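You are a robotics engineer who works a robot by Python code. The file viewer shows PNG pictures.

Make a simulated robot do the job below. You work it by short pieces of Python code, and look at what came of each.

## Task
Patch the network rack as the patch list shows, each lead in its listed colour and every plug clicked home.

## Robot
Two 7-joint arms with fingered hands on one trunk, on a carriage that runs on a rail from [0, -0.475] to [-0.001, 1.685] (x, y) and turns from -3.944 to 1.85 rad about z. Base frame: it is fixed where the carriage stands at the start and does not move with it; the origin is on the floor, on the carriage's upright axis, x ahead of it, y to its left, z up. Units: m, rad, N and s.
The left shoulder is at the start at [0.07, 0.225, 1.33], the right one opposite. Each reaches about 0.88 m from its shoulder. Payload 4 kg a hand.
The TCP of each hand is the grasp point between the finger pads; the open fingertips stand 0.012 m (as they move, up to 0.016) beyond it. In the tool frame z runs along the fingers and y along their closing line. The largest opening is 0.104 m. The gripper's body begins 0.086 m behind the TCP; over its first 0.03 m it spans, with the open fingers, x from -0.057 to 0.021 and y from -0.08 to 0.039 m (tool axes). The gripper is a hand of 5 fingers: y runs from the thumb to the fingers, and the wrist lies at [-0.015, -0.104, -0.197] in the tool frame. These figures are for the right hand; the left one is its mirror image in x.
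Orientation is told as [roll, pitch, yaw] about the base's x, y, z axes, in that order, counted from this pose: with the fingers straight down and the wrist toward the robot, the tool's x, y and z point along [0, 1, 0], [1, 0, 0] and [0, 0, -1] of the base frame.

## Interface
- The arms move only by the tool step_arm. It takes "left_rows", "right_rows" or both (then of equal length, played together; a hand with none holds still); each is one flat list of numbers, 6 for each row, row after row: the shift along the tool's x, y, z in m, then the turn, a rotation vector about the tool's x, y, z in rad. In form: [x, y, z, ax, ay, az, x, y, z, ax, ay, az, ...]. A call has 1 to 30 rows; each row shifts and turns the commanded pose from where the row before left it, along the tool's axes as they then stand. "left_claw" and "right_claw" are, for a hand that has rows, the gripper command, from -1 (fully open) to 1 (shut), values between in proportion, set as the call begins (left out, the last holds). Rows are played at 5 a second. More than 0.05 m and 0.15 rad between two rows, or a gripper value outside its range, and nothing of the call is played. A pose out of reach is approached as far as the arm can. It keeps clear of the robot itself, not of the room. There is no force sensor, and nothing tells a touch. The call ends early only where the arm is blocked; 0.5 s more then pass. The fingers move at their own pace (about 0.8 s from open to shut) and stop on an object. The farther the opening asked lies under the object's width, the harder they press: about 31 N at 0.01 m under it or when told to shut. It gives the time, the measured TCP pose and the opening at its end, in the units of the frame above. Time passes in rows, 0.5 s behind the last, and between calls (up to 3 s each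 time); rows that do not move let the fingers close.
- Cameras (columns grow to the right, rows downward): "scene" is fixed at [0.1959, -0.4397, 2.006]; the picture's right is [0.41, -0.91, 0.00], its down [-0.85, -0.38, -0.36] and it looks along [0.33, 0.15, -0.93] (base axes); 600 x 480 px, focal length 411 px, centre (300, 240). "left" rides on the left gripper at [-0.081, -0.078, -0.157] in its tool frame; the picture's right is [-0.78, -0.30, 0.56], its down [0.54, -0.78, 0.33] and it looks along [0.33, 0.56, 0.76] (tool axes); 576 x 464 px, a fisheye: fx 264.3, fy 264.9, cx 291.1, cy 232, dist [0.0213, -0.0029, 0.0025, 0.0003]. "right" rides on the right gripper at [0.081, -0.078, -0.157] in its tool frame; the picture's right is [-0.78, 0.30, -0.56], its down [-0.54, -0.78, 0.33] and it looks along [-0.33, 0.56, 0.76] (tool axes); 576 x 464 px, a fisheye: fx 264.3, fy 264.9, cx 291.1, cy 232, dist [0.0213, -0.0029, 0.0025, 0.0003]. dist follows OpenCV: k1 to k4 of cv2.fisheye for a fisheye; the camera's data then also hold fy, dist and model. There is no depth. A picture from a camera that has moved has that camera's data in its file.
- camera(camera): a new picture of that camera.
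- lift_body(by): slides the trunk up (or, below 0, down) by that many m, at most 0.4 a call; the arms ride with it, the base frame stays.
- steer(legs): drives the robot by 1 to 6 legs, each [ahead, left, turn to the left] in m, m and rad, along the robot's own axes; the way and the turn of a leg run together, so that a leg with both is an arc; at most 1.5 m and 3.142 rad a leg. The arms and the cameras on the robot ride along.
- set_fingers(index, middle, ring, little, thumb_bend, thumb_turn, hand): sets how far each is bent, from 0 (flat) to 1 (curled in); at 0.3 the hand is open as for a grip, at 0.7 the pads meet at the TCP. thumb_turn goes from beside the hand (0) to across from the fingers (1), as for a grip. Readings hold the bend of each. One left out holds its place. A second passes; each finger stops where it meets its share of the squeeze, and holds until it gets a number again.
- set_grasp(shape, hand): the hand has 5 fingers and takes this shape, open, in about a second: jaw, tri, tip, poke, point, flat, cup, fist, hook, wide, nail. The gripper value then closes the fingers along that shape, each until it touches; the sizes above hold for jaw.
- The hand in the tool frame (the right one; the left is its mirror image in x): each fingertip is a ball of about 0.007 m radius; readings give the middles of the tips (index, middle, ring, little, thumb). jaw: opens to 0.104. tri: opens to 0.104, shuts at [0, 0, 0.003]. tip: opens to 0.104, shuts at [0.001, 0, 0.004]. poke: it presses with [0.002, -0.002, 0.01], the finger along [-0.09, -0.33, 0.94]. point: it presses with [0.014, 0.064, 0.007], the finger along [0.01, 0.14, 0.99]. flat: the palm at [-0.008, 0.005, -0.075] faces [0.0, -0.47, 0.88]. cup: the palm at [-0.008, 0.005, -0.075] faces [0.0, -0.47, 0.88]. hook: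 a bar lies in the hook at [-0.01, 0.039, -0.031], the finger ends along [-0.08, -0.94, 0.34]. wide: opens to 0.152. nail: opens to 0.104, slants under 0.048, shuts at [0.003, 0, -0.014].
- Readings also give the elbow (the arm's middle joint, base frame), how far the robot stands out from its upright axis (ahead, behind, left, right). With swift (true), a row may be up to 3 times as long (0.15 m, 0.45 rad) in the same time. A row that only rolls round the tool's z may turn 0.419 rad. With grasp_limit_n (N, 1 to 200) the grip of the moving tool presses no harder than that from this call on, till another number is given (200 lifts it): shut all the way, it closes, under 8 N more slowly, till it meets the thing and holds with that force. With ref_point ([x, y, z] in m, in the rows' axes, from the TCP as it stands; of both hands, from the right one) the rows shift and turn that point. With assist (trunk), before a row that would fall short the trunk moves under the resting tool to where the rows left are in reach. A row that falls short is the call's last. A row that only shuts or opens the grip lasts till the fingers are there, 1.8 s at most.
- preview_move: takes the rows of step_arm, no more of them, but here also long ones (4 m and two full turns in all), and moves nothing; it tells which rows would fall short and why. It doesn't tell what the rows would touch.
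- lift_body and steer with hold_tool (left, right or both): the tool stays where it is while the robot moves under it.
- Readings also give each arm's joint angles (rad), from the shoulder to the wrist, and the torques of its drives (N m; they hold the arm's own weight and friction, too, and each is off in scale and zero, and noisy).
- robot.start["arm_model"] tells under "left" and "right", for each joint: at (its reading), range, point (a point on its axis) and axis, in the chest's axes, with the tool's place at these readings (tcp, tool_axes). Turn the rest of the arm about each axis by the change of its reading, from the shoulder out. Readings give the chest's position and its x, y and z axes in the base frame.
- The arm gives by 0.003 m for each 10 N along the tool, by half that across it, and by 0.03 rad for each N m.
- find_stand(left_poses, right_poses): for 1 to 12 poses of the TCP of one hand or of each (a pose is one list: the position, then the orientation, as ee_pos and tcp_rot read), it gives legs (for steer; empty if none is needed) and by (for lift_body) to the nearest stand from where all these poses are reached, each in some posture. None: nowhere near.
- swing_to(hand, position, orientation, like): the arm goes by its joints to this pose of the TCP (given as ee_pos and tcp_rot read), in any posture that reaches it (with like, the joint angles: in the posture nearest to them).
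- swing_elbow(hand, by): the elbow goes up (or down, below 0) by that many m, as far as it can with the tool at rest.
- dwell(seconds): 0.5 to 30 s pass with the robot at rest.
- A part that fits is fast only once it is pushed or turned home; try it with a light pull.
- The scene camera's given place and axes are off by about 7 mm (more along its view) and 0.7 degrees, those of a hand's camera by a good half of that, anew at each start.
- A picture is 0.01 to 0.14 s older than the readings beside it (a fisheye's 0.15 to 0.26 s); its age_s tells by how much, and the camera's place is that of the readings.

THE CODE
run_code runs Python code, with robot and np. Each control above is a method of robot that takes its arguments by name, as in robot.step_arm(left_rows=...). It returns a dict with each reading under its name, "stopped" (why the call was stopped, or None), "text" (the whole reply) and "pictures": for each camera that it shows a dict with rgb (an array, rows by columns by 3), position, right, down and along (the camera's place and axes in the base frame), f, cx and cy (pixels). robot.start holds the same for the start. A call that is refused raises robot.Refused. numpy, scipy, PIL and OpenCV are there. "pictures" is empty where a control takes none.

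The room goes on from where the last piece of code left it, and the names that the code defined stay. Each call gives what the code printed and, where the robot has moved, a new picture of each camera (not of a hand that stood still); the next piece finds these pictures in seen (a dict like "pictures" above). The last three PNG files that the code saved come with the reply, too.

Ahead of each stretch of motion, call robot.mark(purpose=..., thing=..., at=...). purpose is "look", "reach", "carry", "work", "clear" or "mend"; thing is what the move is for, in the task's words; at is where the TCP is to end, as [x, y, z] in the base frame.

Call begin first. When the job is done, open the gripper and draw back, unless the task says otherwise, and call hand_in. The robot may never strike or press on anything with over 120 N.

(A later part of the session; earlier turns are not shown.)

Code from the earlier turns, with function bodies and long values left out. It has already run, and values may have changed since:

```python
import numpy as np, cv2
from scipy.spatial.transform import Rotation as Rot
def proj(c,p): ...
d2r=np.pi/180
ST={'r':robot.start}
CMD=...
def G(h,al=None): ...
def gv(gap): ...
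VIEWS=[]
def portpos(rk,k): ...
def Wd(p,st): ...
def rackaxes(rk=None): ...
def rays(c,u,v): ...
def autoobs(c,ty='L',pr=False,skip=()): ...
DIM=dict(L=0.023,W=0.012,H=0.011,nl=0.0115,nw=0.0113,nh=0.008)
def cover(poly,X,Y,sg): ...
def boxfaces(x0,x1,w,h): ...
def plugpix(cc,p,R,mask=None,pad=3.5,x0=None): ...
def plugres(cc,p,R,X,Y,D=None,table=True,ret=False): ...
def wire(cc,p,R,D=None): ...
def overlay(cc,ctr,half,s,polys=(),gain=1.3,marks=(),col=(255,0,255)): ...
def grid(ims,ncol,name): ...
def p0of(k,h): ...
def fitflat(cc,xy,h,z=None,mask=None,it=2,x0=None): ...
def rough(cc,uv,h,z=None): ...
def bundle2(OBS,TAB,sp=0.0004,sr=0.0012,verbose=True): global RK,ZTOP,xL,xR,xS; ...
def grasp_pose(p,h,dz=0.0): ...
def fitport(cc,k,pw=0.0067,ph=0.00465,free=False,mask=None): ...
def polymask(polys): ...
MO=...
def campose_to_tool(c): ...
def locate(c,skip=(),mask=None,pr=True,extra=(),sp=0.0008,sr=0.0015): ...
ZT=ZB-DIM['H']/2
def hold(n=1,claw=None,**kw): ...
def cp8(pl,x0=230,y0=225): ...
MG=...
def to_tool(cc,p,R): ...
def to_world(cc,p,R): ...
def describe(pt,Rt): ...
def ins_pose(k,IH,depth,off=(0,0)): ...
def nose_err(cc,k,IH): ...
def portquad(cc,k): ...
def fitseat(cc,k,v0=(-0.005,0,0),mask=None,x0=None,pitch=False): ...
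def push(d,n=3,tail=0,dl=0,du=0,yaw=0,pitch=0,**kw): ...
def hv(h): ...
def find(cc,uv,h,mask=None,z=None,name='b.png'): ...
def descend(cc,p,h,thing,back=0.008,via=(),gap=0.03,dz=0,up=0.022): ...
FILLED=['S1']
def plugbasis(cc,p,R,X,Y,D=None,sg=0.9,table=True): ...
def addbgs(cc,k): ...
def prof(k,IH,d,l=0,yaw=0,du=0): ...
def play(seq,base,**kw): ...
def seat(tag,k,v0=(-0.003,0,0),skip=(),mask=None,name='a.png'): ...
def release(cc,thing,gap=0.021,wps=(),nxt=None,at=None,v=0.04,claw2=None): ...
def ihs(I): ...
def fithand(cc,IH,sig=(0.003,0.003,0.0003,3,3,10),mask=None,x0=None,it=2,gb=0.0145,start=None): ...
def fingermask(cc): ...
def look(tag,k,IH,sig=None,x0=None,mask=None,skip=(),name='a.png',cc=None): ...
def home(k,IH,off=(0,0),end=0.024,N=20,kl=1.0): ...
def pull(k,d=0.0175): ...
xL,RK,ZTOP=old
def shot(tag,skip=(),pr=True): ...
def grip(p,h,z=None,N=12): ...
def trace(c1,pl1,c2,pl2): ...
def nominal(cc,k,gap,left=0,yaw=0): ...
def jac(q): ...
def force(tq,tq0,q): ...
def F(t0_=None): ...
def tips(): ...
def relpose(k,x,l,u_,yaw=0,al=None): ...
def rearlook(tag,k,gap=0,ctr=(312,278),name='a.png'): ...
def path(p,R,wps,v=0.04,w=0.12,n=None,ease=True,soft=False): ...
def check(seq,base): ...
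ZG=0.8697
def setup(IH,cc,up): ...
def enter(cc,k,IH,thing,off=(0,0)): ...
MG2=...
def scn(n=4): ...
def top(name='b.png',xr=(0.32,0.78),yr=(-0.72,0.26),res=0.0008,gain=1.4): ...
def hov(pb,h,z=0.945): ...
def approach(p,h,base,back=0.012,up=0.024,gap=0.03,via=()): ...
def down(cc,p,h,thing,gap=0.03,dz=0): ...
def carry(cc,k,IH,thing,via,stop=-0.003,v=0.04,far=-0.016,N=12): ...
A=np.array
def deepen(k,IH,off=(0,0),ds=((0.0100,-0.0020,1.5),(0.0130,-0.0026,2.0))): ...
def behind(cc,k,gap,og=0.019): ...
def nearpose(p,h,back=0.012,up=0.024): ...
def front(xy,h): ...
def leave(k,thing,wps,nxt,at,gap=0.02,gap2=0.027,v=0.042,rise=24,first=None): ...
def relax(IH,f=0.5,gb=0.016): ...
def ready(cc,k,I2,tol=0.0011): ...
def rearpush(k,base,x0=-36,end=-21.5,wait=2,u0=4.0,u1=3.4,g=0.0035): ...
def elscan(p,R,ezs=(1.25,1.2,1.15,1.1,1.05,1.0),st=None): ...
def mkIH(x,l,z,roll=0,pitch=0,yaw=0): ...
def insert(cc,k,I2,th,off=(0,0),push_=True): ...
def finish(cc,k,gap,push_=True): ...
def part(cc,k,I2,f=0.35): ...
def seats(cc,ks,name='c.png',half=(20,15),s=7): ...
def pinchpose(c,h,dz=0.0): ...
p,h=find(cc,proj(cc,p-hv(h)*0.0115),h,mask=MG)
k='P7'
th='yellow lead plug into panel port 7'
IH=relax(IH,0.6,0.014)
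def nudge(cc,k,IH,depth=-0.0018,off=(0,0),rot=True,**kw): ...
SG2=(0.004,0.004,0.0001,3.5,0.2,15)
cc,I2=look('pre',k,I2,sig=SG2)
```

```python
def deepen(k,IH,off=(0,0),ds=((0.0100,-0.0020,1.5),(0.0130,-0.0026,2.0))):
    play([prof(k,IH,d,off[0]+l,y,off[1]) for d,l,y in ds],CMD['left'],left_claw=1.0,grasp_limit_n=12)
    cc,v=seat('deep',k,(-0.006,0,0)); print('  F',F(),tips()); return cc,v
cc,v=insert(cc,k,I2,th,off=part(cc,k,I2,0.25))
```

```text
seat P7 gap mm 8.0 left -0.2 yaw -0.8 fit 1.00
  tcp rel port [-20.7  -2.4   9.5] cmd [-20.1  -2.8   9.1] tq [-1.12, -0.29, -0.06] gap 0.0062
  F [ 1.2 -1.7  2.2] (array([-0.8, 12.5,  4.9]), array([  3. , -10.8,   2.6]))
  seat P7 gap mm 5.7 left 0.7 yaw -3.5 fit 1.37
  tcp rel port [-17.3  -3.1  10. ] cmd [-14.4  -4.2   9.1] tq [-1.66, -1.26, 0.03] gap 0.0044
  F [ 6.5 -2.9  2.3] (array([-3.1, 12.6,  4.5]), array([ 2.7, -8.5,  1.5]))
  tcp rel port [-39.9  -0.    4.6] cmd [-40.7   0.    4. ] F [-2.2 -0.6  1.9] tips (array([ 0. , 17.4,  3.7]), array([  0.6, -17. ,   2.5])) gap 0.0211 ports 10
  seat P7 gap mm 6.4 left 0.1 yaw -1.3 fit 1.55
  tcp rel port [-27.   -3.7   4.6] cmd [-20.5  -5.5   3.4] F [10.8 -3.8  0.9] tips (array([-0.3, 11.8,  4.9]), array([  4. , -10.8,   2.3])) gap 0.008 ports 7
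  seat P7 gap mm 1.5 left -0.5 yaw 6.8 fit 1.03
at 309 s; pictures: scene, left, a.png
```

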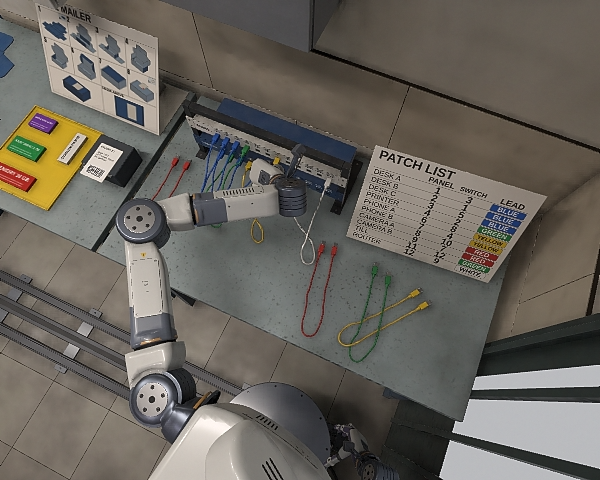

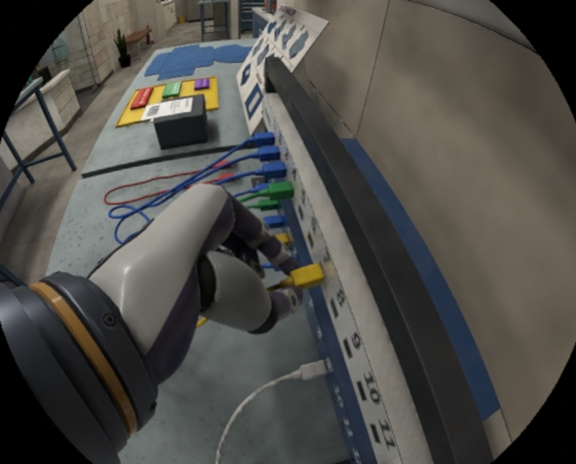

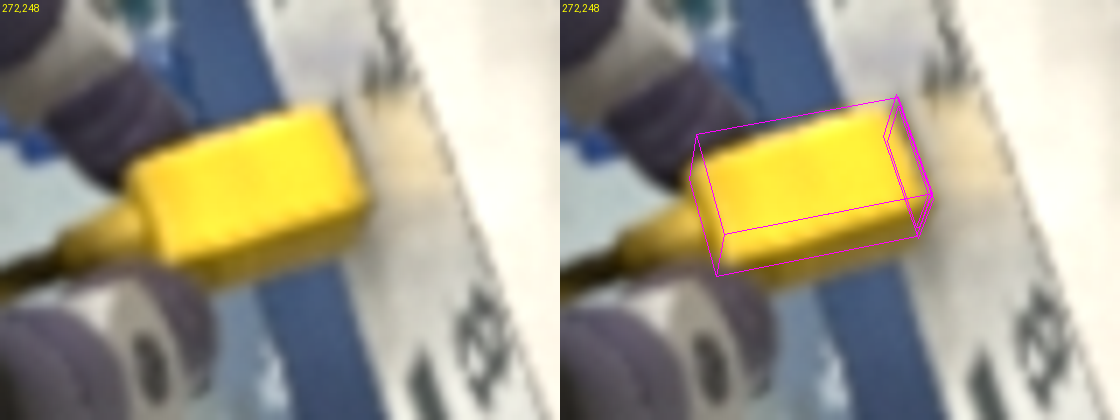

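```python
robot.mark(purpose='mend',thing=th,at=[float(a) for a in relpose(k,-31.5,0,3.5,3)[0]])
play([relpose(k,-28,-1.5,4,3),relpose(k,-33,0,4,3),relpose(k,-37.5,0,4,3),relpose(k,-37.5,0,4,3)],CMD['left'],left_claw=gv(0.016))
cc=rearlook('rear',k,gap=0.0015,name='b.png'); addbgs(cc,k); v,w_=fitseat(cc,k,(-0.002,0,0),mask=MO)
def rearpush(k,base,x0=-36,end=-21.5,wait=2,u0=4.0,u1=3.4,g=0.0025,lat=-4.5):
    xs=np.linspace(x0,end,max(3,int(np.ceil((end-x0)/4)))+1)[1:]
    seq=[relpose(k,x0,0,u0,3)]*wait+[relpose(k,x,lat*np.clip((x-x0-4)/(end-x0-4),0,1),u0+(u1-u0)*(x-x0)/(end-x0),3) for x in xs]
    play(seq,base,left_claw=gv(g),grasp_limit_n=20)
if -v[0]<0.006:
    rearpush(k,cc['tool'],x0=-35.5+v[0]*1000,end=-20.5); cc=rearlook('pushed',k,gap=0.0); addbgs(cc,k); fitseat(cc,k,(-0.001,0,0),mask=MG)
```

```text
tcp rel port [-37.   -0.5   3. ] cmd [-37.5   0.    4. ] F [-2.  -0.6  1.9] tips (array([ 0.1, 14.8,  4.2]), array([ -0.3, -15. ,   2.6])) gap 0.0175 ports 11
  seat P7 gap mm 1.1 left -0.3 yaw 2.8 fit 1.30
  tcp rel port [-30.9  -2.    7.6] cmd [-20.5  -4.5   3.4] F [17.5 -3.6 -1.6] tips (array([-1.2,  8. ,  2.8]), array([ 1.3, -7. ,  2.1])) gap 0.0052 ports 8
  seat P7 gap mm 0.4 left 0.4 yaw -0.4 fit 1.02
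at 312 s; pictures: scene, left, b.png, a.png
```

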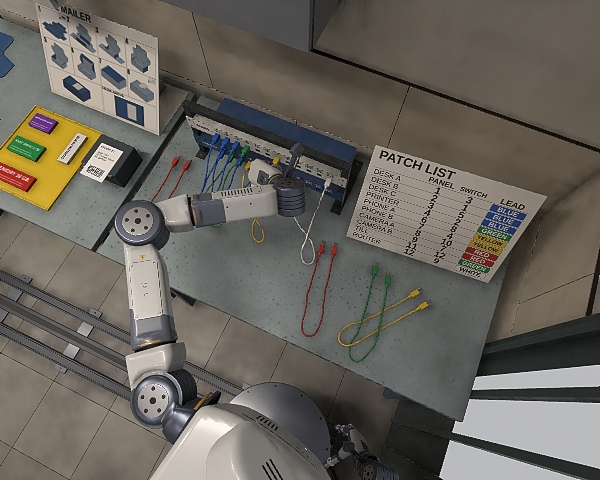

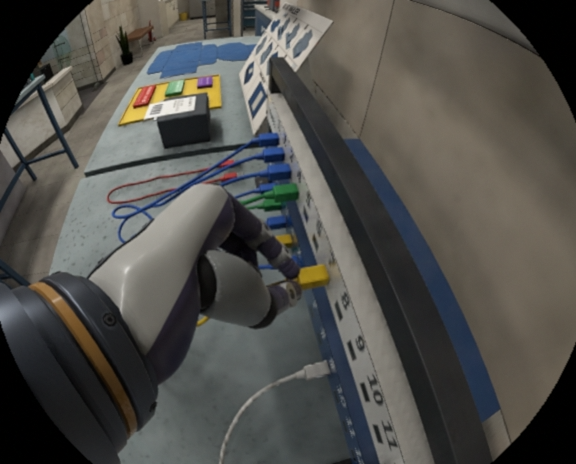

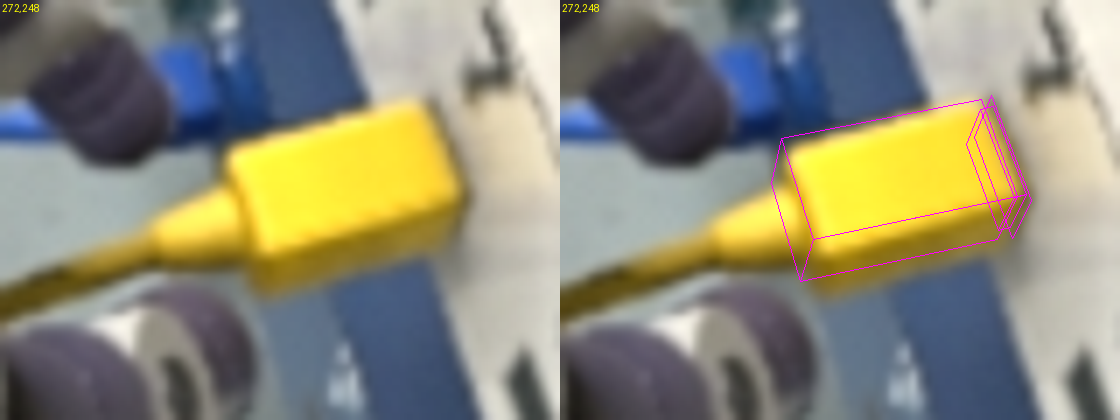

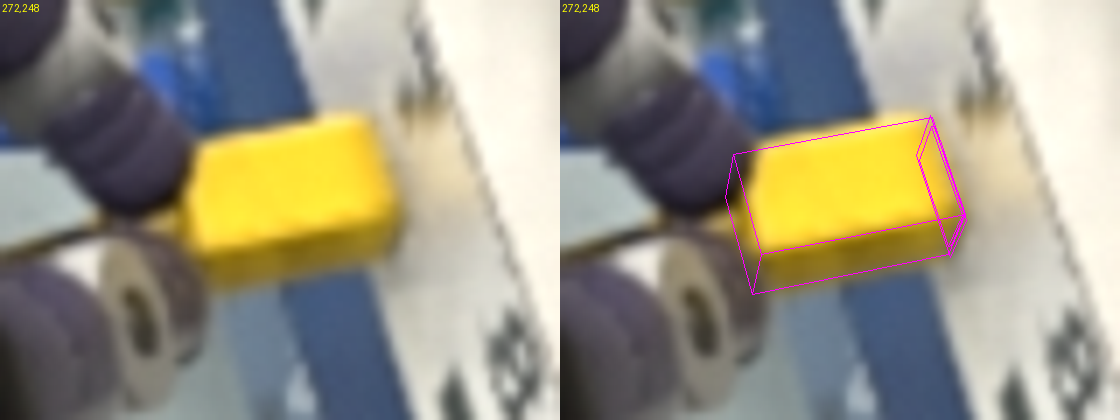

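```python
FILLED.append('P7')
h=5; p=front((0.5985,-0.3365),h); NP=nearpose(p,h)
leave('P7','yellow lead plug in panel port 7',[(A([0.672,-0.21,1.058]),G(3)),(A([0.635,-0.325,1.045]),G(4)),(A([0.59,-0.362,0.95]),G(5)),NP],'red lead plug for switch port 10',np.r_[p[:2],ZG],gap2=0.022)
cc=shot('near',pr=True)
p,h=find(cc,proj(cc,p-hv(h)*0.0115),h)
```

```text
rows 15 q [ 1.8   0.26 -2.21  1.81 -1.92  1.76  0.47] el [0.4404, -0.1913, 1.2155] t 316.4
  locate ['P5', 'P8', 'P9', 'P10', 'P11', 'S6', 'S7', 'S8', 'S11', 'S12'] [ 0.2 -0.5  0.5 -0.1 -0.5 -2.5] rms 0.2 tcp [ 0.5799 -0.3395  0.8962]
  plug [ 0.611  -0.3354  0.8646] 2.2 fit 1.37
at 316 s; pictures: scene, left, b.png
```

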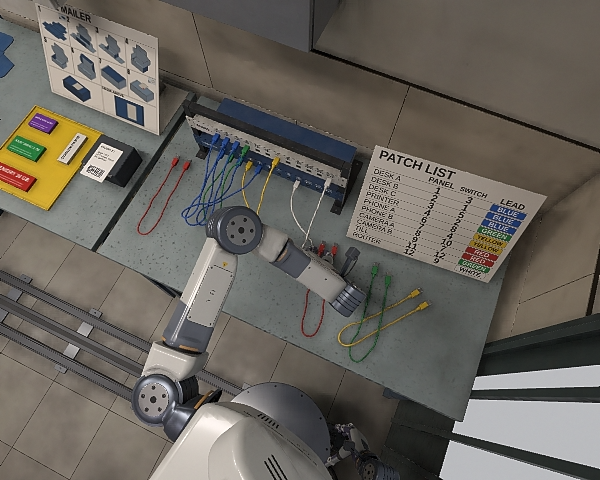

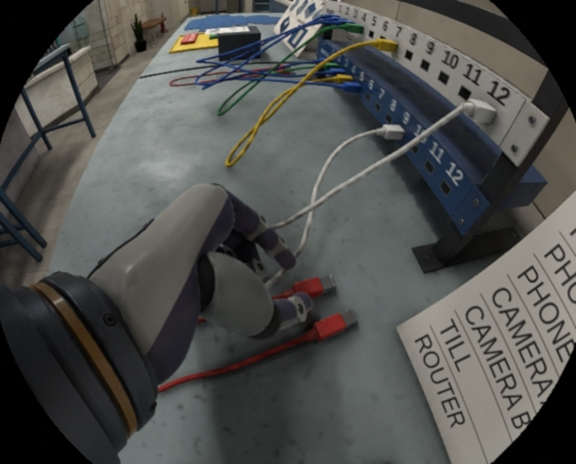

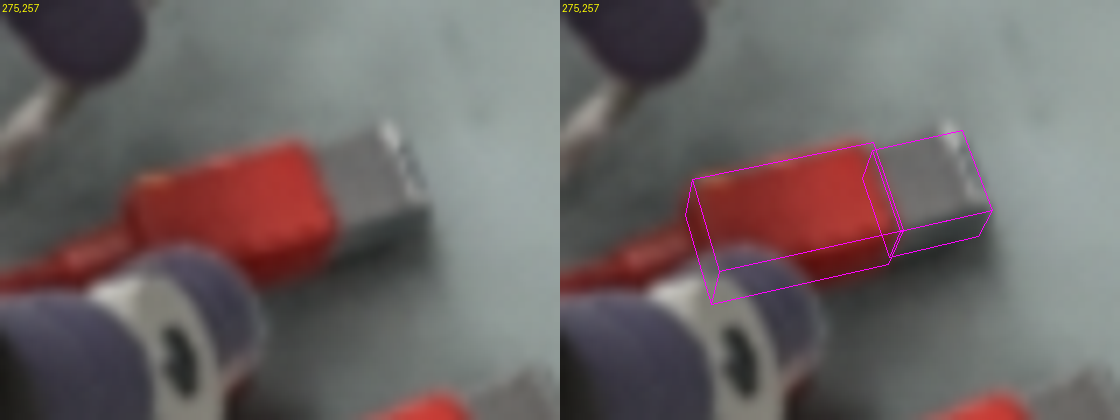

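```python
h=4.5
down(cc,p,h,'red lead plug for switch port 10',gap=0.021,dz=0.0008)
cc,IH=grip(p,h,N=16)
```

```text
down: err [-1.3  1.7  2.5] [-1. -5.  3.] q [ 1.76  0.25 -2.24  1.74 -1.98  1.72  0.44] gap 0.0228
  gap 0.0148 tips [-0.0029, 0.0109, 0.0032] [-0.0015, -0.0117, 0.0021] tq [15.41, 0.97, 3.71, -0.41, 0.03, 0.4, -0.23] t 318.9
  moved [0.2 0.7 0. ] -2.3 in hand [15.4  1.1 -6.8] [ 0.2  0.2 -2.2] 0.73 tcp z 0.8714 ports 9
at 319 s; pictures: scene, left, a.png
```

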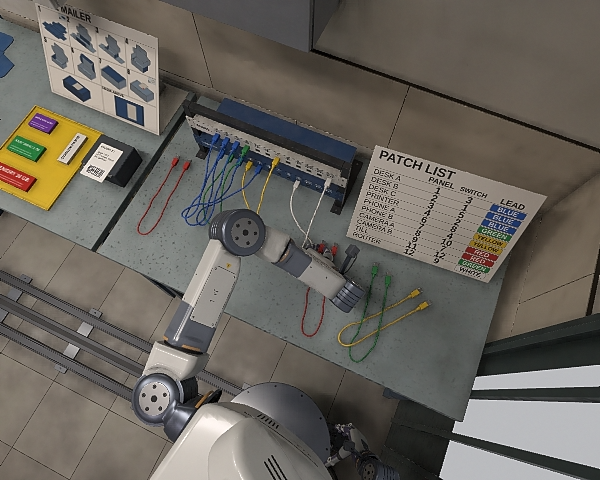

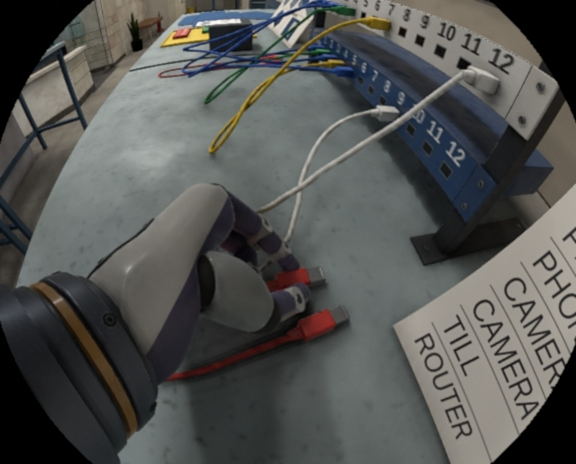

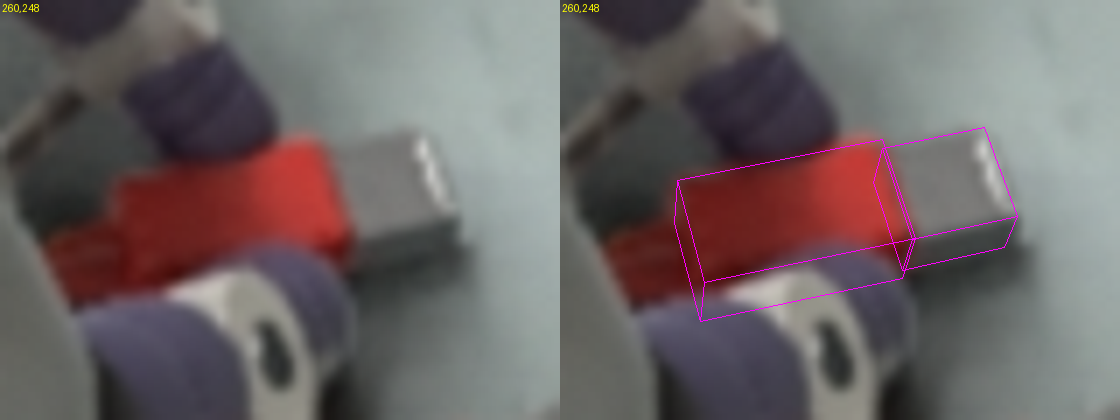

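```python
k='S10'; th='red lead plug into switch port 10'
IH=relax(IH,0.5,0.014)
carry(cc,k,IH,th,[(A([0.592,-0.345,0.91]),G(4)),(A([0.595,-0.325,0.99]),G(3)),(A([0.62,-0.235,1.0]),G(2)),(A([0.675,-0.222,0.955]),G(1))],N=13,v=0.038,stop=-0.0035)
cc,I2=look('pre',k,IH,sig=SG2)
```

```text
carry rows 14 q [ 1.82  0.55 -2.18  1.58 -2.16  1.56 -0.03] gap 0.014 t 321.8
  in hand [14.1  0.6 -8. ] [ 0.2  0.2 -3.2] fit 0.65 shift [ 1.8 -0.1  0. ] | free [14.1  0.9 -8.5] [ 0.2  2.4 -2.3] | tips [-1.2 11.8  3. ] [  0.  -12.7   2.2]
  nose (in,left,up) mm [-2.8 -0.3 -2.1] rot deg [ 0.   0.3 -2.4] tq [-0.77, 0.73, -0.05] ports 10
at 322 s; pictures: scene, left, a.png
```

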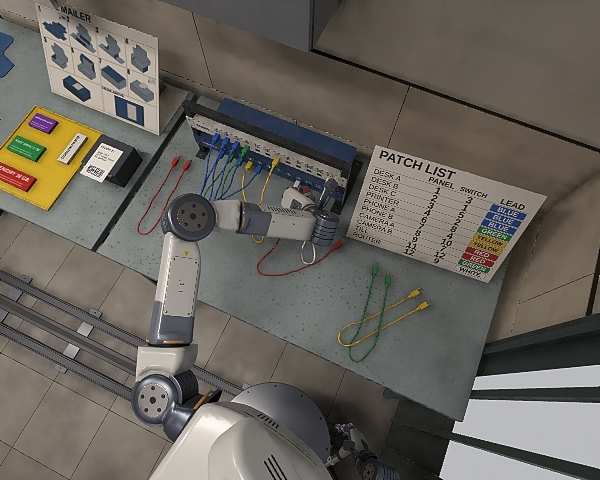

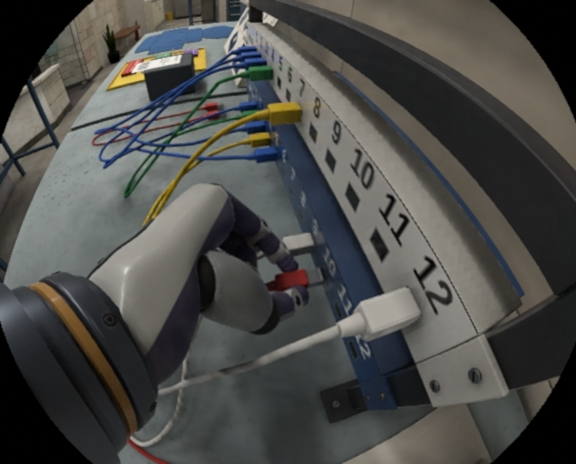

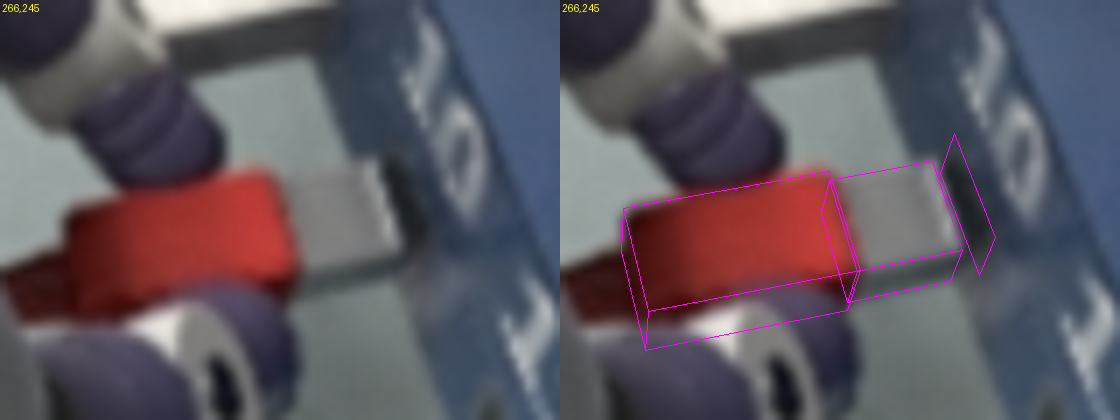

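```python
nudge(cc,k,I2,off=(0,-0.0004))
cc,I2=look('pre',k,I2,name='b.png',sig=SG2)
if ready(cc,k,I2,0.0013): cc,v=insert(cc,k,I2,th,off=part(cc,k,I2,0.25))
```

```text
in hand [14.1  0.6 -7.9] [ 0.4  0.2 -3.2] fit 0.65 shift [-0.1 -0.  -0. ] | free [14.2  0.7 -8.2] [ 0.5  1.3 -2.7] | tips [-1.2 11.8  3. ] [  0.  -12.7   2.2]
  nose (in,left,up) mm [-2.5  0.2 -0.3] rot deg [ 0.4 -0.2  0.2] tq [-0.75, 0.57, -0.1] ports 9
  seat S10 gap mm 9.1 left -0.6 yaw 0.0 fit 0.79
  tcp rel port [-22.   -2.4   8.3] cmd [-19.6  -2.5   7.8] tq [-1.28, 0.08, -0.1] gap 0.0132
  F [2.3 0.5 1.4] (array([-0.6, 11.9,  4.2]), array([  0.6, -11.7,   1.9]))
  seat S10 gap mm 5.9 left 0.2 yaw 0.0 fit 0.91
  tcp rel port [-18.   -1.9   8.2] cmd [-13.9  -3.9   7.8] tq [-2.02, -0.5, 0.03] gap 0.0131
  F [7.4 0.  1.5] (array([-0.6, 11.9,  4.2]), array([  0.8, -10.4,   2.3]))
  tcp rel port [-40.8   0.8   3.8] cmd [-40.9   0.    4. ] F [-2.2  1.2  2.1] tips (array([ 0. , 15.5,  4.2]), array([  1.8, -17.2,   2.8])) gap 0.0201 ports 10
  seat S10 gap mm 5.3 left 0.6 yaw -2.0 fit 1.03
  tcp rel port [-31.   -3.1   3.2] cmd [-20.5  -4.5   3.4] F [18.8 -2.3  5.3] tips (array([-0.5, 11.4,  4.4]), array([ 1.9, -5.3,  2.3])) gap 0.0058 ports 8
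  seat S10 gap mm 0.4 left 0.7 yaw -1.3 fit 0.90
at 329 s; pictures: scene, left, b.png, a.png
```

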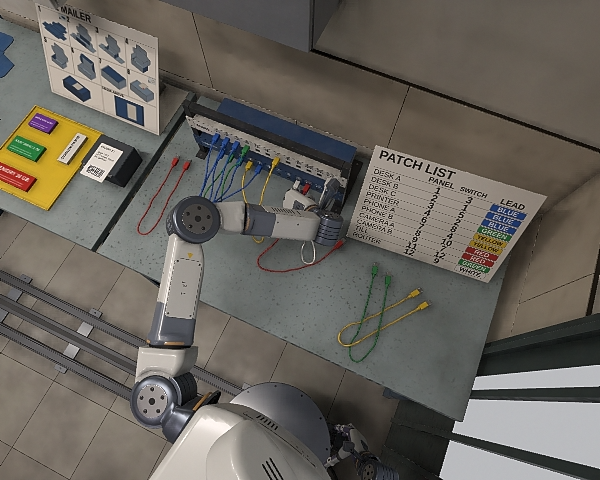

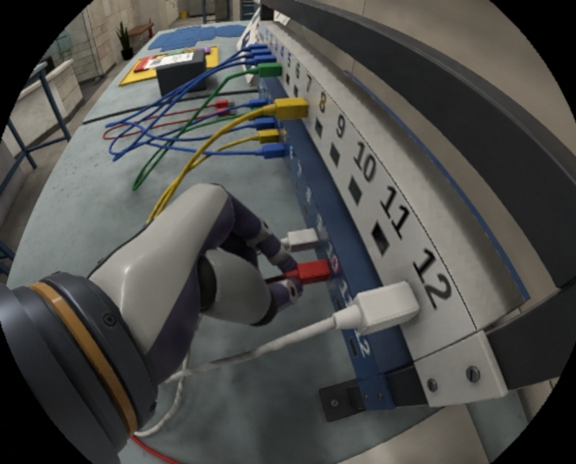

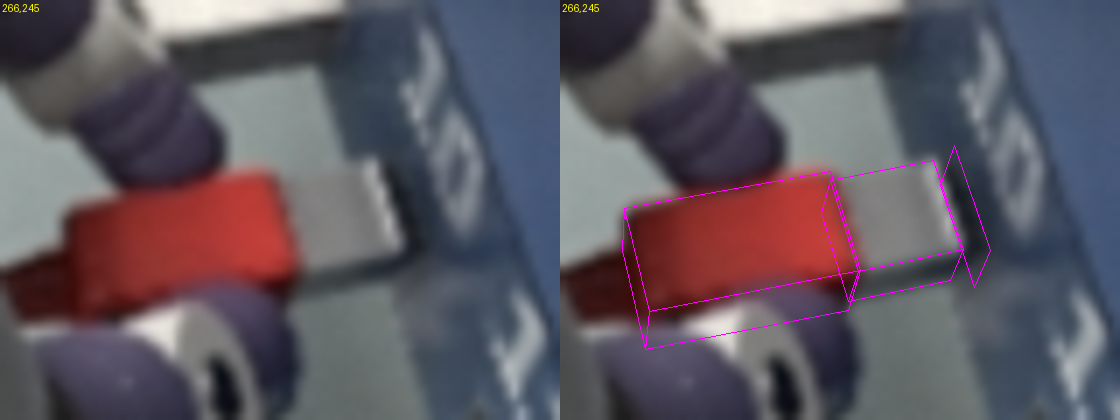

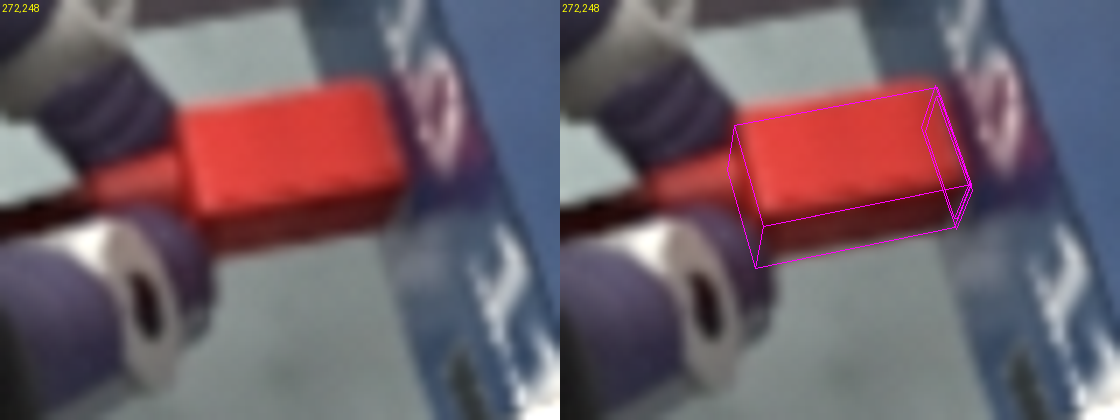

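```python
FILLED.append('S10')
vs=[v_ for v_ in VIEWS if v_['position'][1]<-0.36]
for i,v_ in enumerate(vs): print(i,v_.get('tag'),np.round(v_['position'],3),np.round(proj(v_,A([0.385,-0.517,ZT])),0))
```

```text
0 near [ 0.535 -0.519  1.071] [ 96. 433.]
1 shut [ 0.548 -0.521  1.044] [ 60. 434.]
2 near [ 0.478 -0.482  1.063] [246. 529.]
3 near [ 0.478 -0.482  1.063] [246. 529.]
4 near [ 0.47  -0.488  1.061] [213. 507.]
5 near [ 0.47  -0.488  1.061] [213. 507.]
6 shut [ 0.478 -0.49   1.044] [199. 519.]
7 shut [ 0.474 -0.378  1.043] [480. 439.]
8 pre [ 0.674 -0.375  1.192] [ 74. 520.]
9 pre [ 0.681 -0.38   1.193] [ 57. 492.]
10 pre [ 0.68  -0.378  1.194] [ 58. 494.]
11 pre [ 0.691 -0.381  1.196] [ 49. 467.]
12 enter [ 0.701 -0.378  1.196] [ 45. 460.]
13 deep [ 0.702 -0.378  1.198] [ 45. 460.]
14 pre [ 0.692 -0.363  1.202] [ 58. 457.]
15 pre [ 0.674 -0.374  1.194] [ 84. 530.]
16 pre [ 0.669 -0.371  1.194] [ 64. 514.]
17 pre [ 0.67  -0.37   1.196] [ 65. 515.]
18 enter [ 0.676 -0.371  1.195] [ 59. 513.]
19 deep [ 0.682 -0.373  1.196] [ 53. 504.]
20 rear [ 0.663 -0.37   1.193] [ 82. 522.]
21 pushed [ 0.677 -0.377  1.189] [ 73. 514.]
22 near [ 0.547 -0.419  1.068] [ 92. 523.]
23 shut [ 0.562 -0.416  1.045] [ 62. 533.]
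at 329 s; pictures: none, as the robot has not moved
```

```python
vv=[v_ for v_ in VIEWS if np.linalg.norm(np.array(v_['position'])-[0.474,-0.378,1.05])<0.04]
print([(v_['tag'],np.round(v_['position'],3)) for v_ in vv])
grid([overlay(v_,(478,370),(55,92),5,gain=1.5) for v_ in vv[:2]],2,'a.png')
sc=scn(16); ctr=proj(sc,A([0.43,-0.54,ZT])); grid([overlay(sc,ctr,(40,34),13,gain=1.4)],1,'b.png')
```

```text
[('near', array([ 0.478, -0.36 ,  1.066])), ('shut', array([ 0.474, -0.378,  1.043]))]
at 329 s; pictures: a.png, b.png
```

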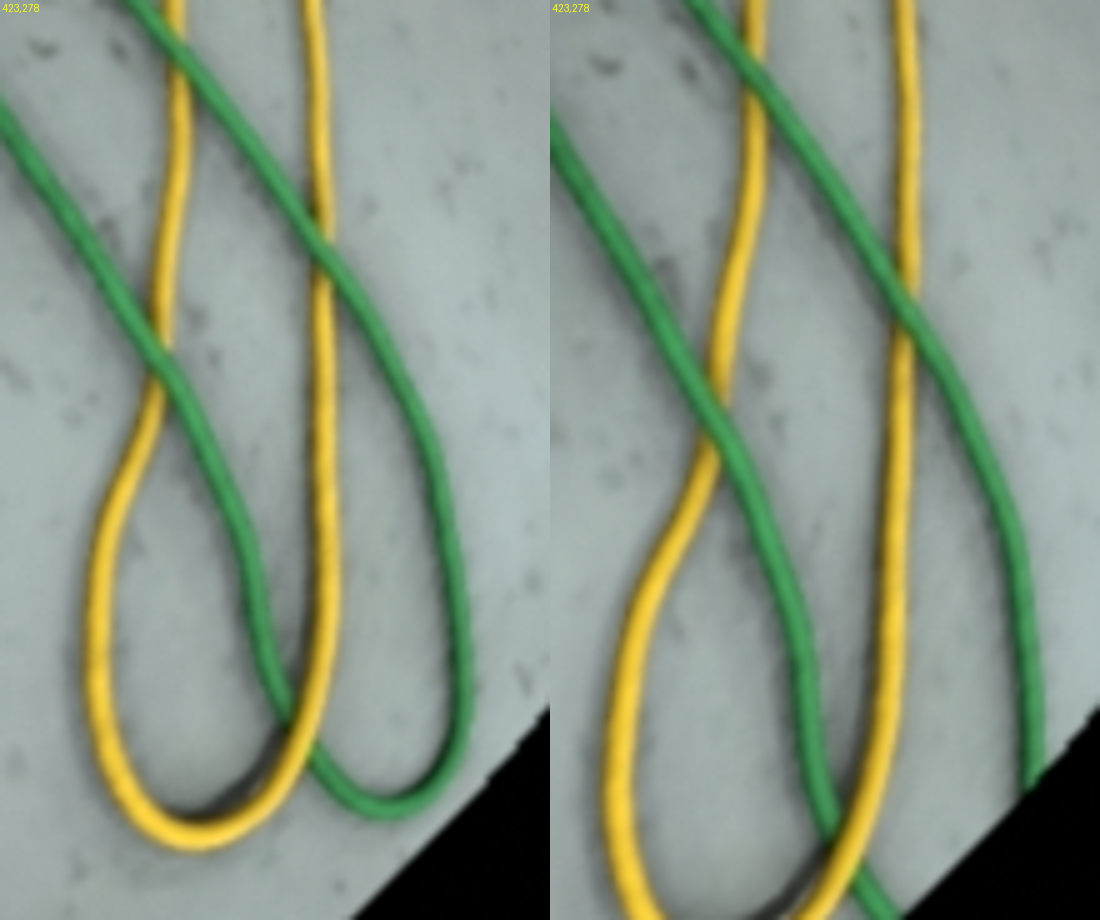

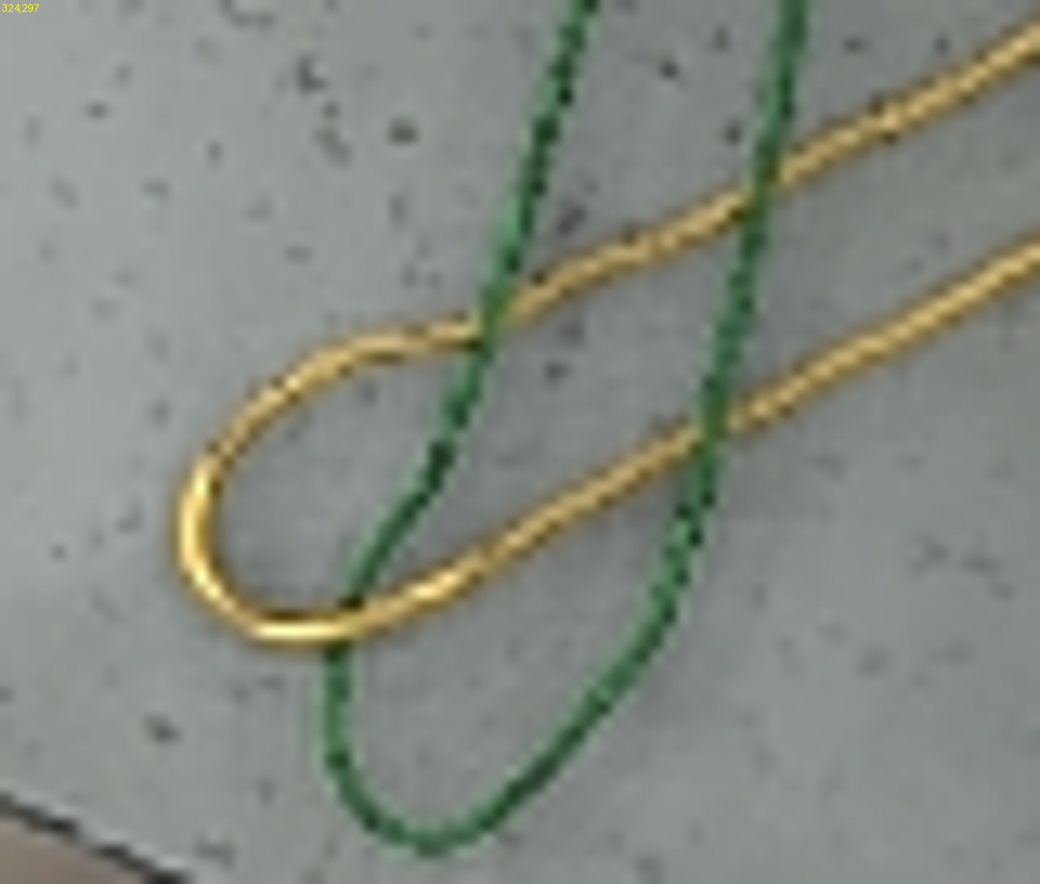

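```python
h=8; p=front((0.6025,-0.502),h); NP=nearpose(p,6); elscan(*grasp_pose(p,7),ezs=(1.25,1.2,1.15,1.1))
leave('S10','red lead plug in switch port 10',[(A([0.67,-0.225,1.0]),G(2)),(A([0.635,-0.285,1.048]),G(2)),(A([0.595,-0.42,1.01]),G(4)),(A([0.578,-0.498,0.93]),G(6)),NP],'green lead plug for switch port 12',np.r_[p[:2],ZG],gap2=0.025)
cc=shot('near',pr=True)
p,h=find(cc,proj(cc,p-hv(h)*0.0115),h)
```

```text
1.25 [ 1.97 -0.65 -2.89  1.17 -0.94  1.23  0.21] margin -0.32 err 0.031 el [ 0.32 -0.45  1.24]
1.2 [ 1.93 -1.02 -3.53  1.16 -0.19  1.02 -0.16] margin -0.97 err 0.000 el [ 0.24 -0.52  1.2 ]
1.15 [ 1.63 -1.18 -4.14  1.16  0.28  1.03 -0.42] margin -1.58 err 0.000 el [ 0.2  -0.53  1.15]
1.1 [ 1.14 -1.22 -4.87  1.16  0.64  1.12 -0.61] margin -2.30 err 0.000 el [ 0.18 -0.54  1.1 ]
  rows 17 q [ 1.53 -0.12 -1.9   1.26 -2.05  2.    0.28] el [0.428, -0.3195, 1.1309] t 333.3
  locate ['P8', 'P9', 'P10', 'S11', 'S12'] [ 0.6 -0.6  1.2  0.5 -0.9 -2.4] rms 0.54 tcp [ 0.5853 -0.5042  0.8936]
  plug [ 0.6124 -0.4988  0.8646] 6.0 fit 1.05
at 333 s; pictures: scene, left, b.png
```

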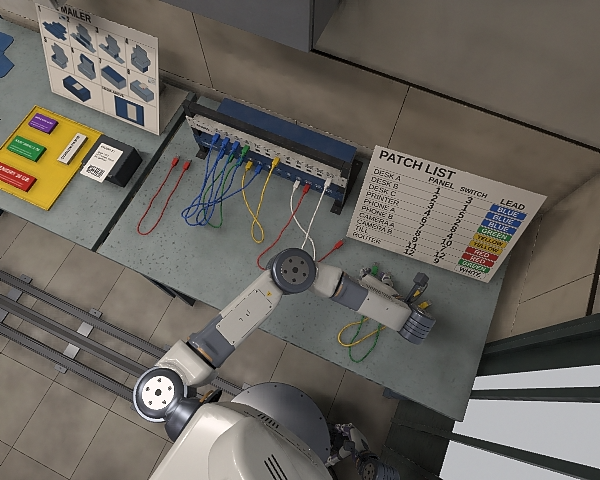

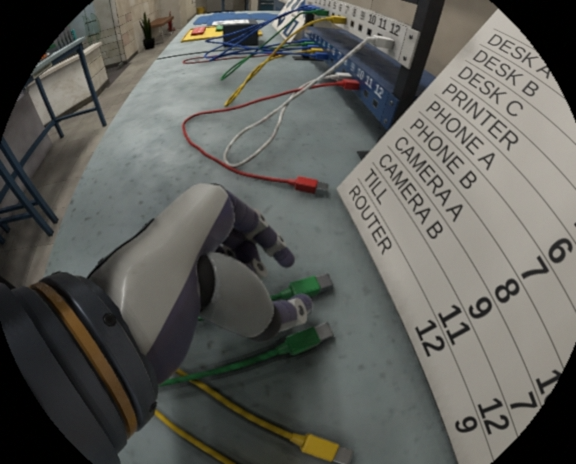

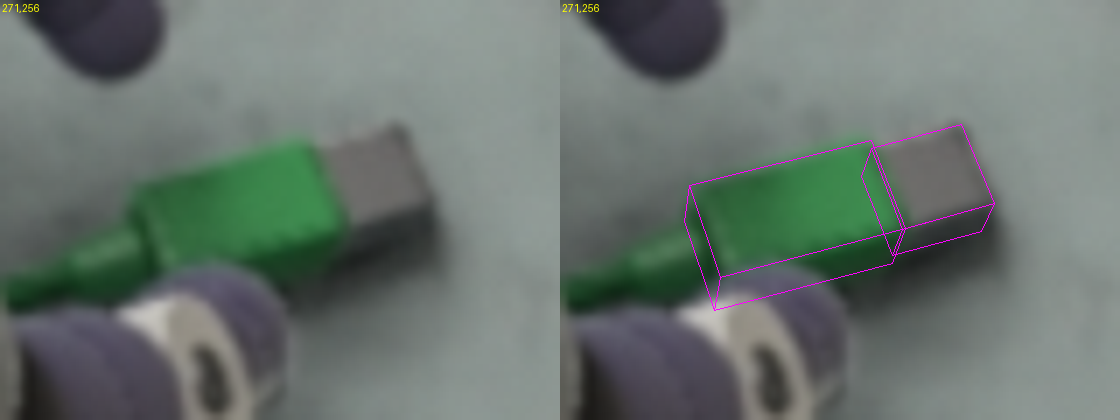

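```python
h=6
down(cc,p,h,'green lead plug for switch port 12',gap=0.024,dz=0.0002)
cc,IH=grip(p,h,N=16)
```

```text
down: err [-1.9  1.2  0.9] [-1. -1.  2.] q [ 1.43 -0.1  -1.83  1.21 -2.2   2.01  0.22] gap 0.0238
  gap 0.0084 tips [-0.0032, 0.011, 0.0042] [-0.0026, -0.0127, 0.003] tq [15.94, -0.7, 4.29, -0.33, -0.06, 0.59, -0.21] t 335.8
  moved [ 1.6 -0.5  0. ] 0.0 in hand [17.7  0.4 -7.8] [ 0.1  0.1 -0. ] 0.54 tcp z 0.8724 ports 4
at 336 s; pictures: scene, left, a.png
```

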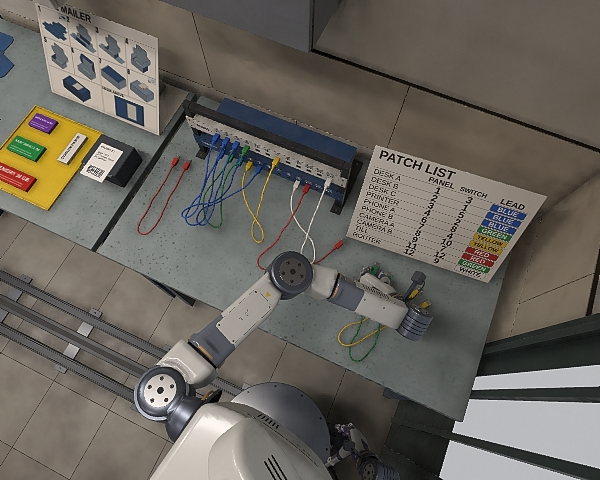

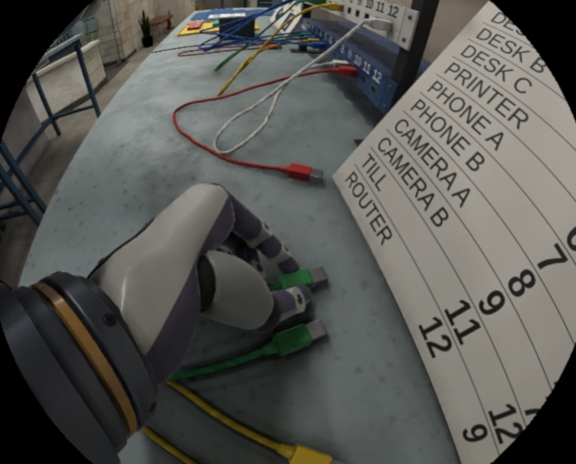

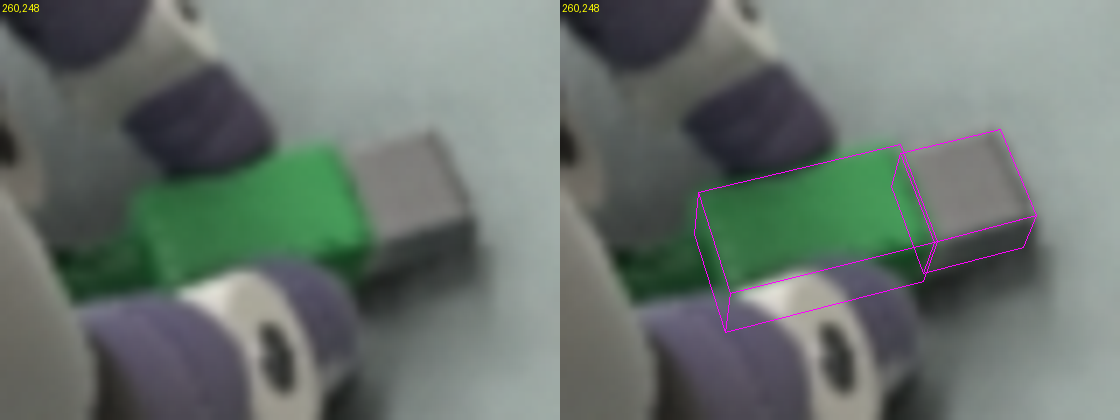

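```python
k='S12'; th='green lead plug into switch port 12'
carry(cc,k,IH,th,[(A([0.594,-0.492,0.92]),G(3)),(A([0.612,-0.39,0.965]),G(0)),(A([0.66,-0.335,0.95]),G(0)),(A([0.682,-0.308,0.939]),G(0))],N=11,v=0.036,stop=-0.0035)
cc,I2=look('pre',k,IH,sig=SG2)
```

```text
carry rows 14 q [ 1.78  0.42 -2.12  1.52 -2.12  1.62  0.  ] gap 0.0091 t 338.9
  in hand [17.2  0.4 -8.2] [-0.   0.1 -0.9] fit 0.5 shift [ 0.6  0.1 -0. ] | free [17.2  0.3 -8.1] [-0.  -0.4 -1.1] | tips [-1.  10.7  4. ] [ -0.4 -13.3   3.3]
  nose (in,left,up) mm [-4.4 -0.3 -1.9] rot deg [-0.1  0.1 -0.8] tq [-0.82, 0.72, -0.1] ports 6
at 340 s; pictures: scene, left, a.png
```

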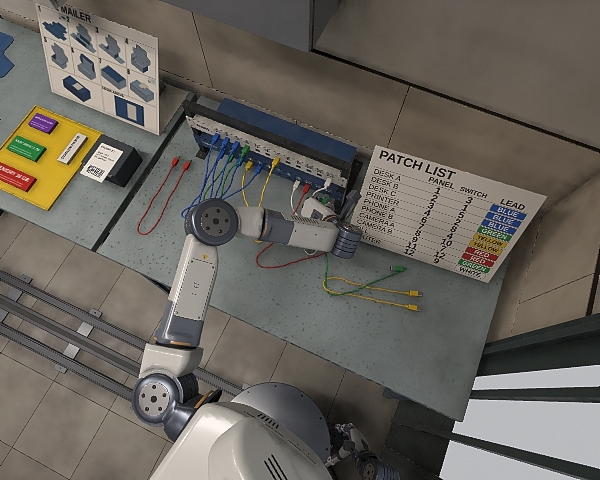

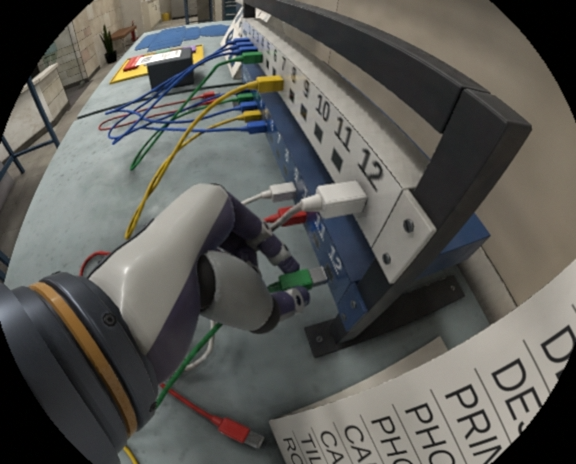

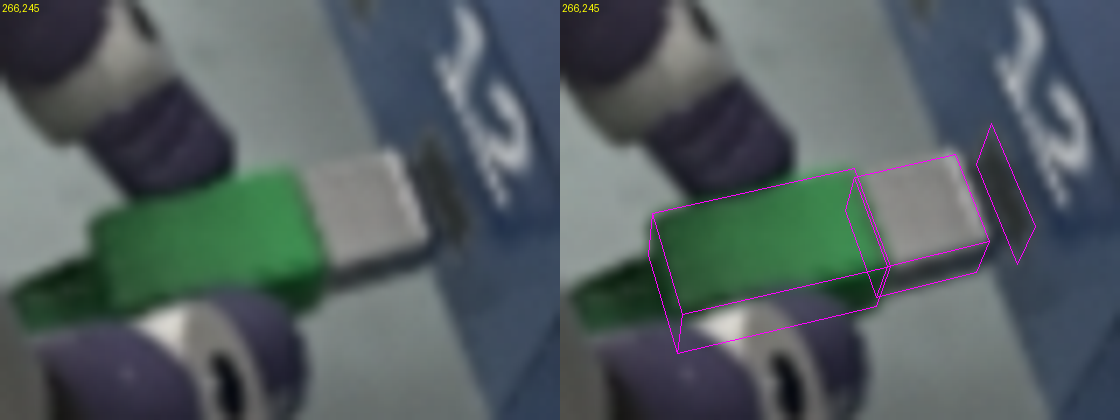

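```python
nudge(cc,k,I2,off=(0,-0.0003))
cc,I2=look('pre',k,I2,name='b.png',sig=SG2)
if ready(cc,k,I2,0.0013): cc,v=insert(cc,k,I2,th,off=part(cc,k,I2,0.25))
```

```text
in hand [17.4  0.8 -7.9] [0.7 0.1 1.7] fit 0.7 shift [-0.3 -0.2 -0. ] | free [17.2  0.3 -6.7] [ 0.8 -5.6 -0.6] | tips [-1.  10.7  4. ] [ -0.4 -13.3   3.3]
  nose (in,left,up) mm [-0.9  1.  -0. ] rot deg [ 0.5 -0.   2.3] tq [-0.84, 0.69, -0.07] ports 5
  seat S12 gap mm 12.1 left 0.8 yaw 0.8 fit 1.24
  tcp rel port [-23.8  -0.1   8. ] cmd [-23.   -1.2   7.9] tq [-1.24, 0.32, -0.05] gap 0.0056
  F [2.  1.4 2.1] (array([-1.7,  9.1,  4.1]), array([  2.4, -11.7,   3.1]))
STOP after enter
at 346 s; pictures: scene, left, b.png, a.png
```

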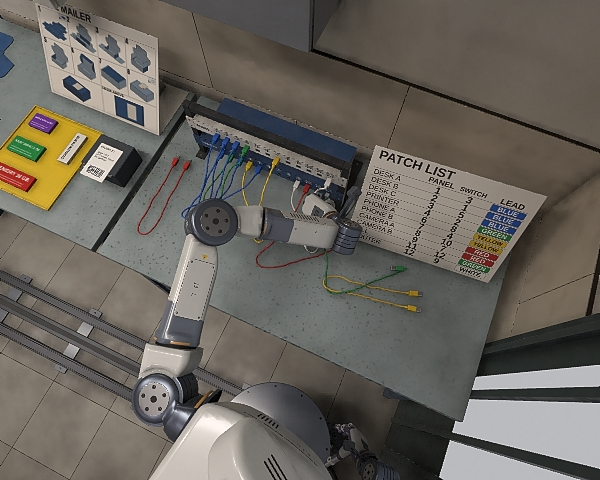

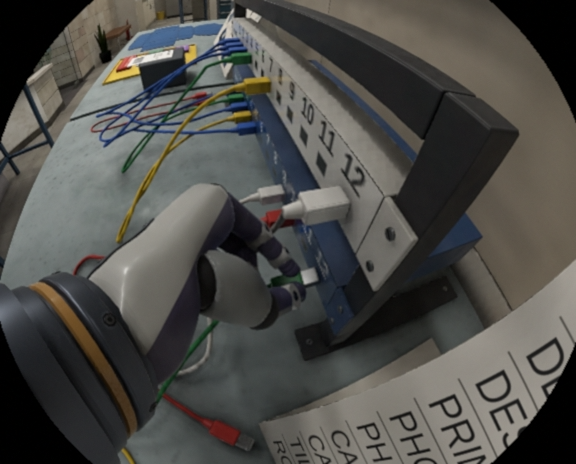

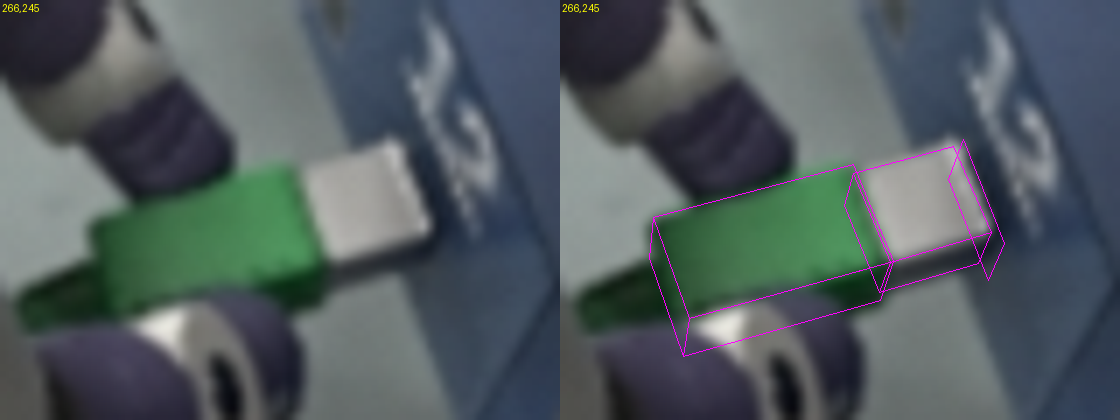

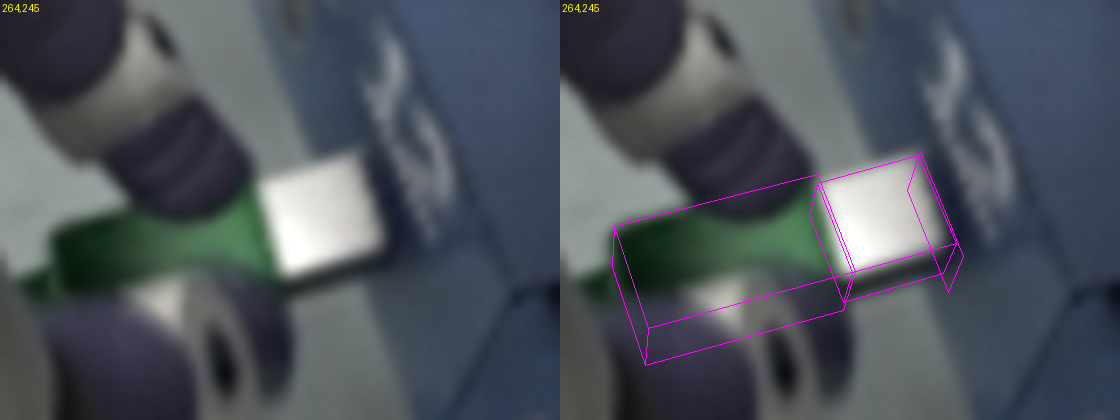

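```python
robot.mark(purpose='mend',thing=th,at=[float(a) for a in CMD['left'][0]-A([0.007,0,0])])
p0,R0_=CMD['left']
play([(p0-A([0.004,0,0]),R0_),(p0-A([0.007,0,0]),R0_),(p0-A([0.007,0,0]),R0_)],CMD['left'])
cc=shot('pre',skip=(k,),pr=False); addbgs(cc,k)
If,e,_=fithand(cc,mkIH(11.5,0.5,-8,0,-10,0),(0.004,0.004,0.0001,6,20,15),mask=MG2,it=3); print(ihs(If),e,tips(),ST['r']['left_finger_gap'],(nose_err(cc,k,If)[0]*1000).round(1))
grid([overlay(cc,(300,277),(40,30),7,gain=1.8),overlay(cc,(300,277),(40,30),7,wire(cc,*to_world(cc,*If))+[portquad(cc,k)],gain=1.8)],2,'a.png')
```

```text
[11.2  0.8 -9.5] [ 3.1 -5.7 -0.7] 1.1435743256956996 (array([-0.3,  8. ,  4.2]), array([ 1.1, -9.8,  1.5])) 0.005 [-7.2 -2.1  0.7]
at 347 s; pictures: scene, left, a.png
```

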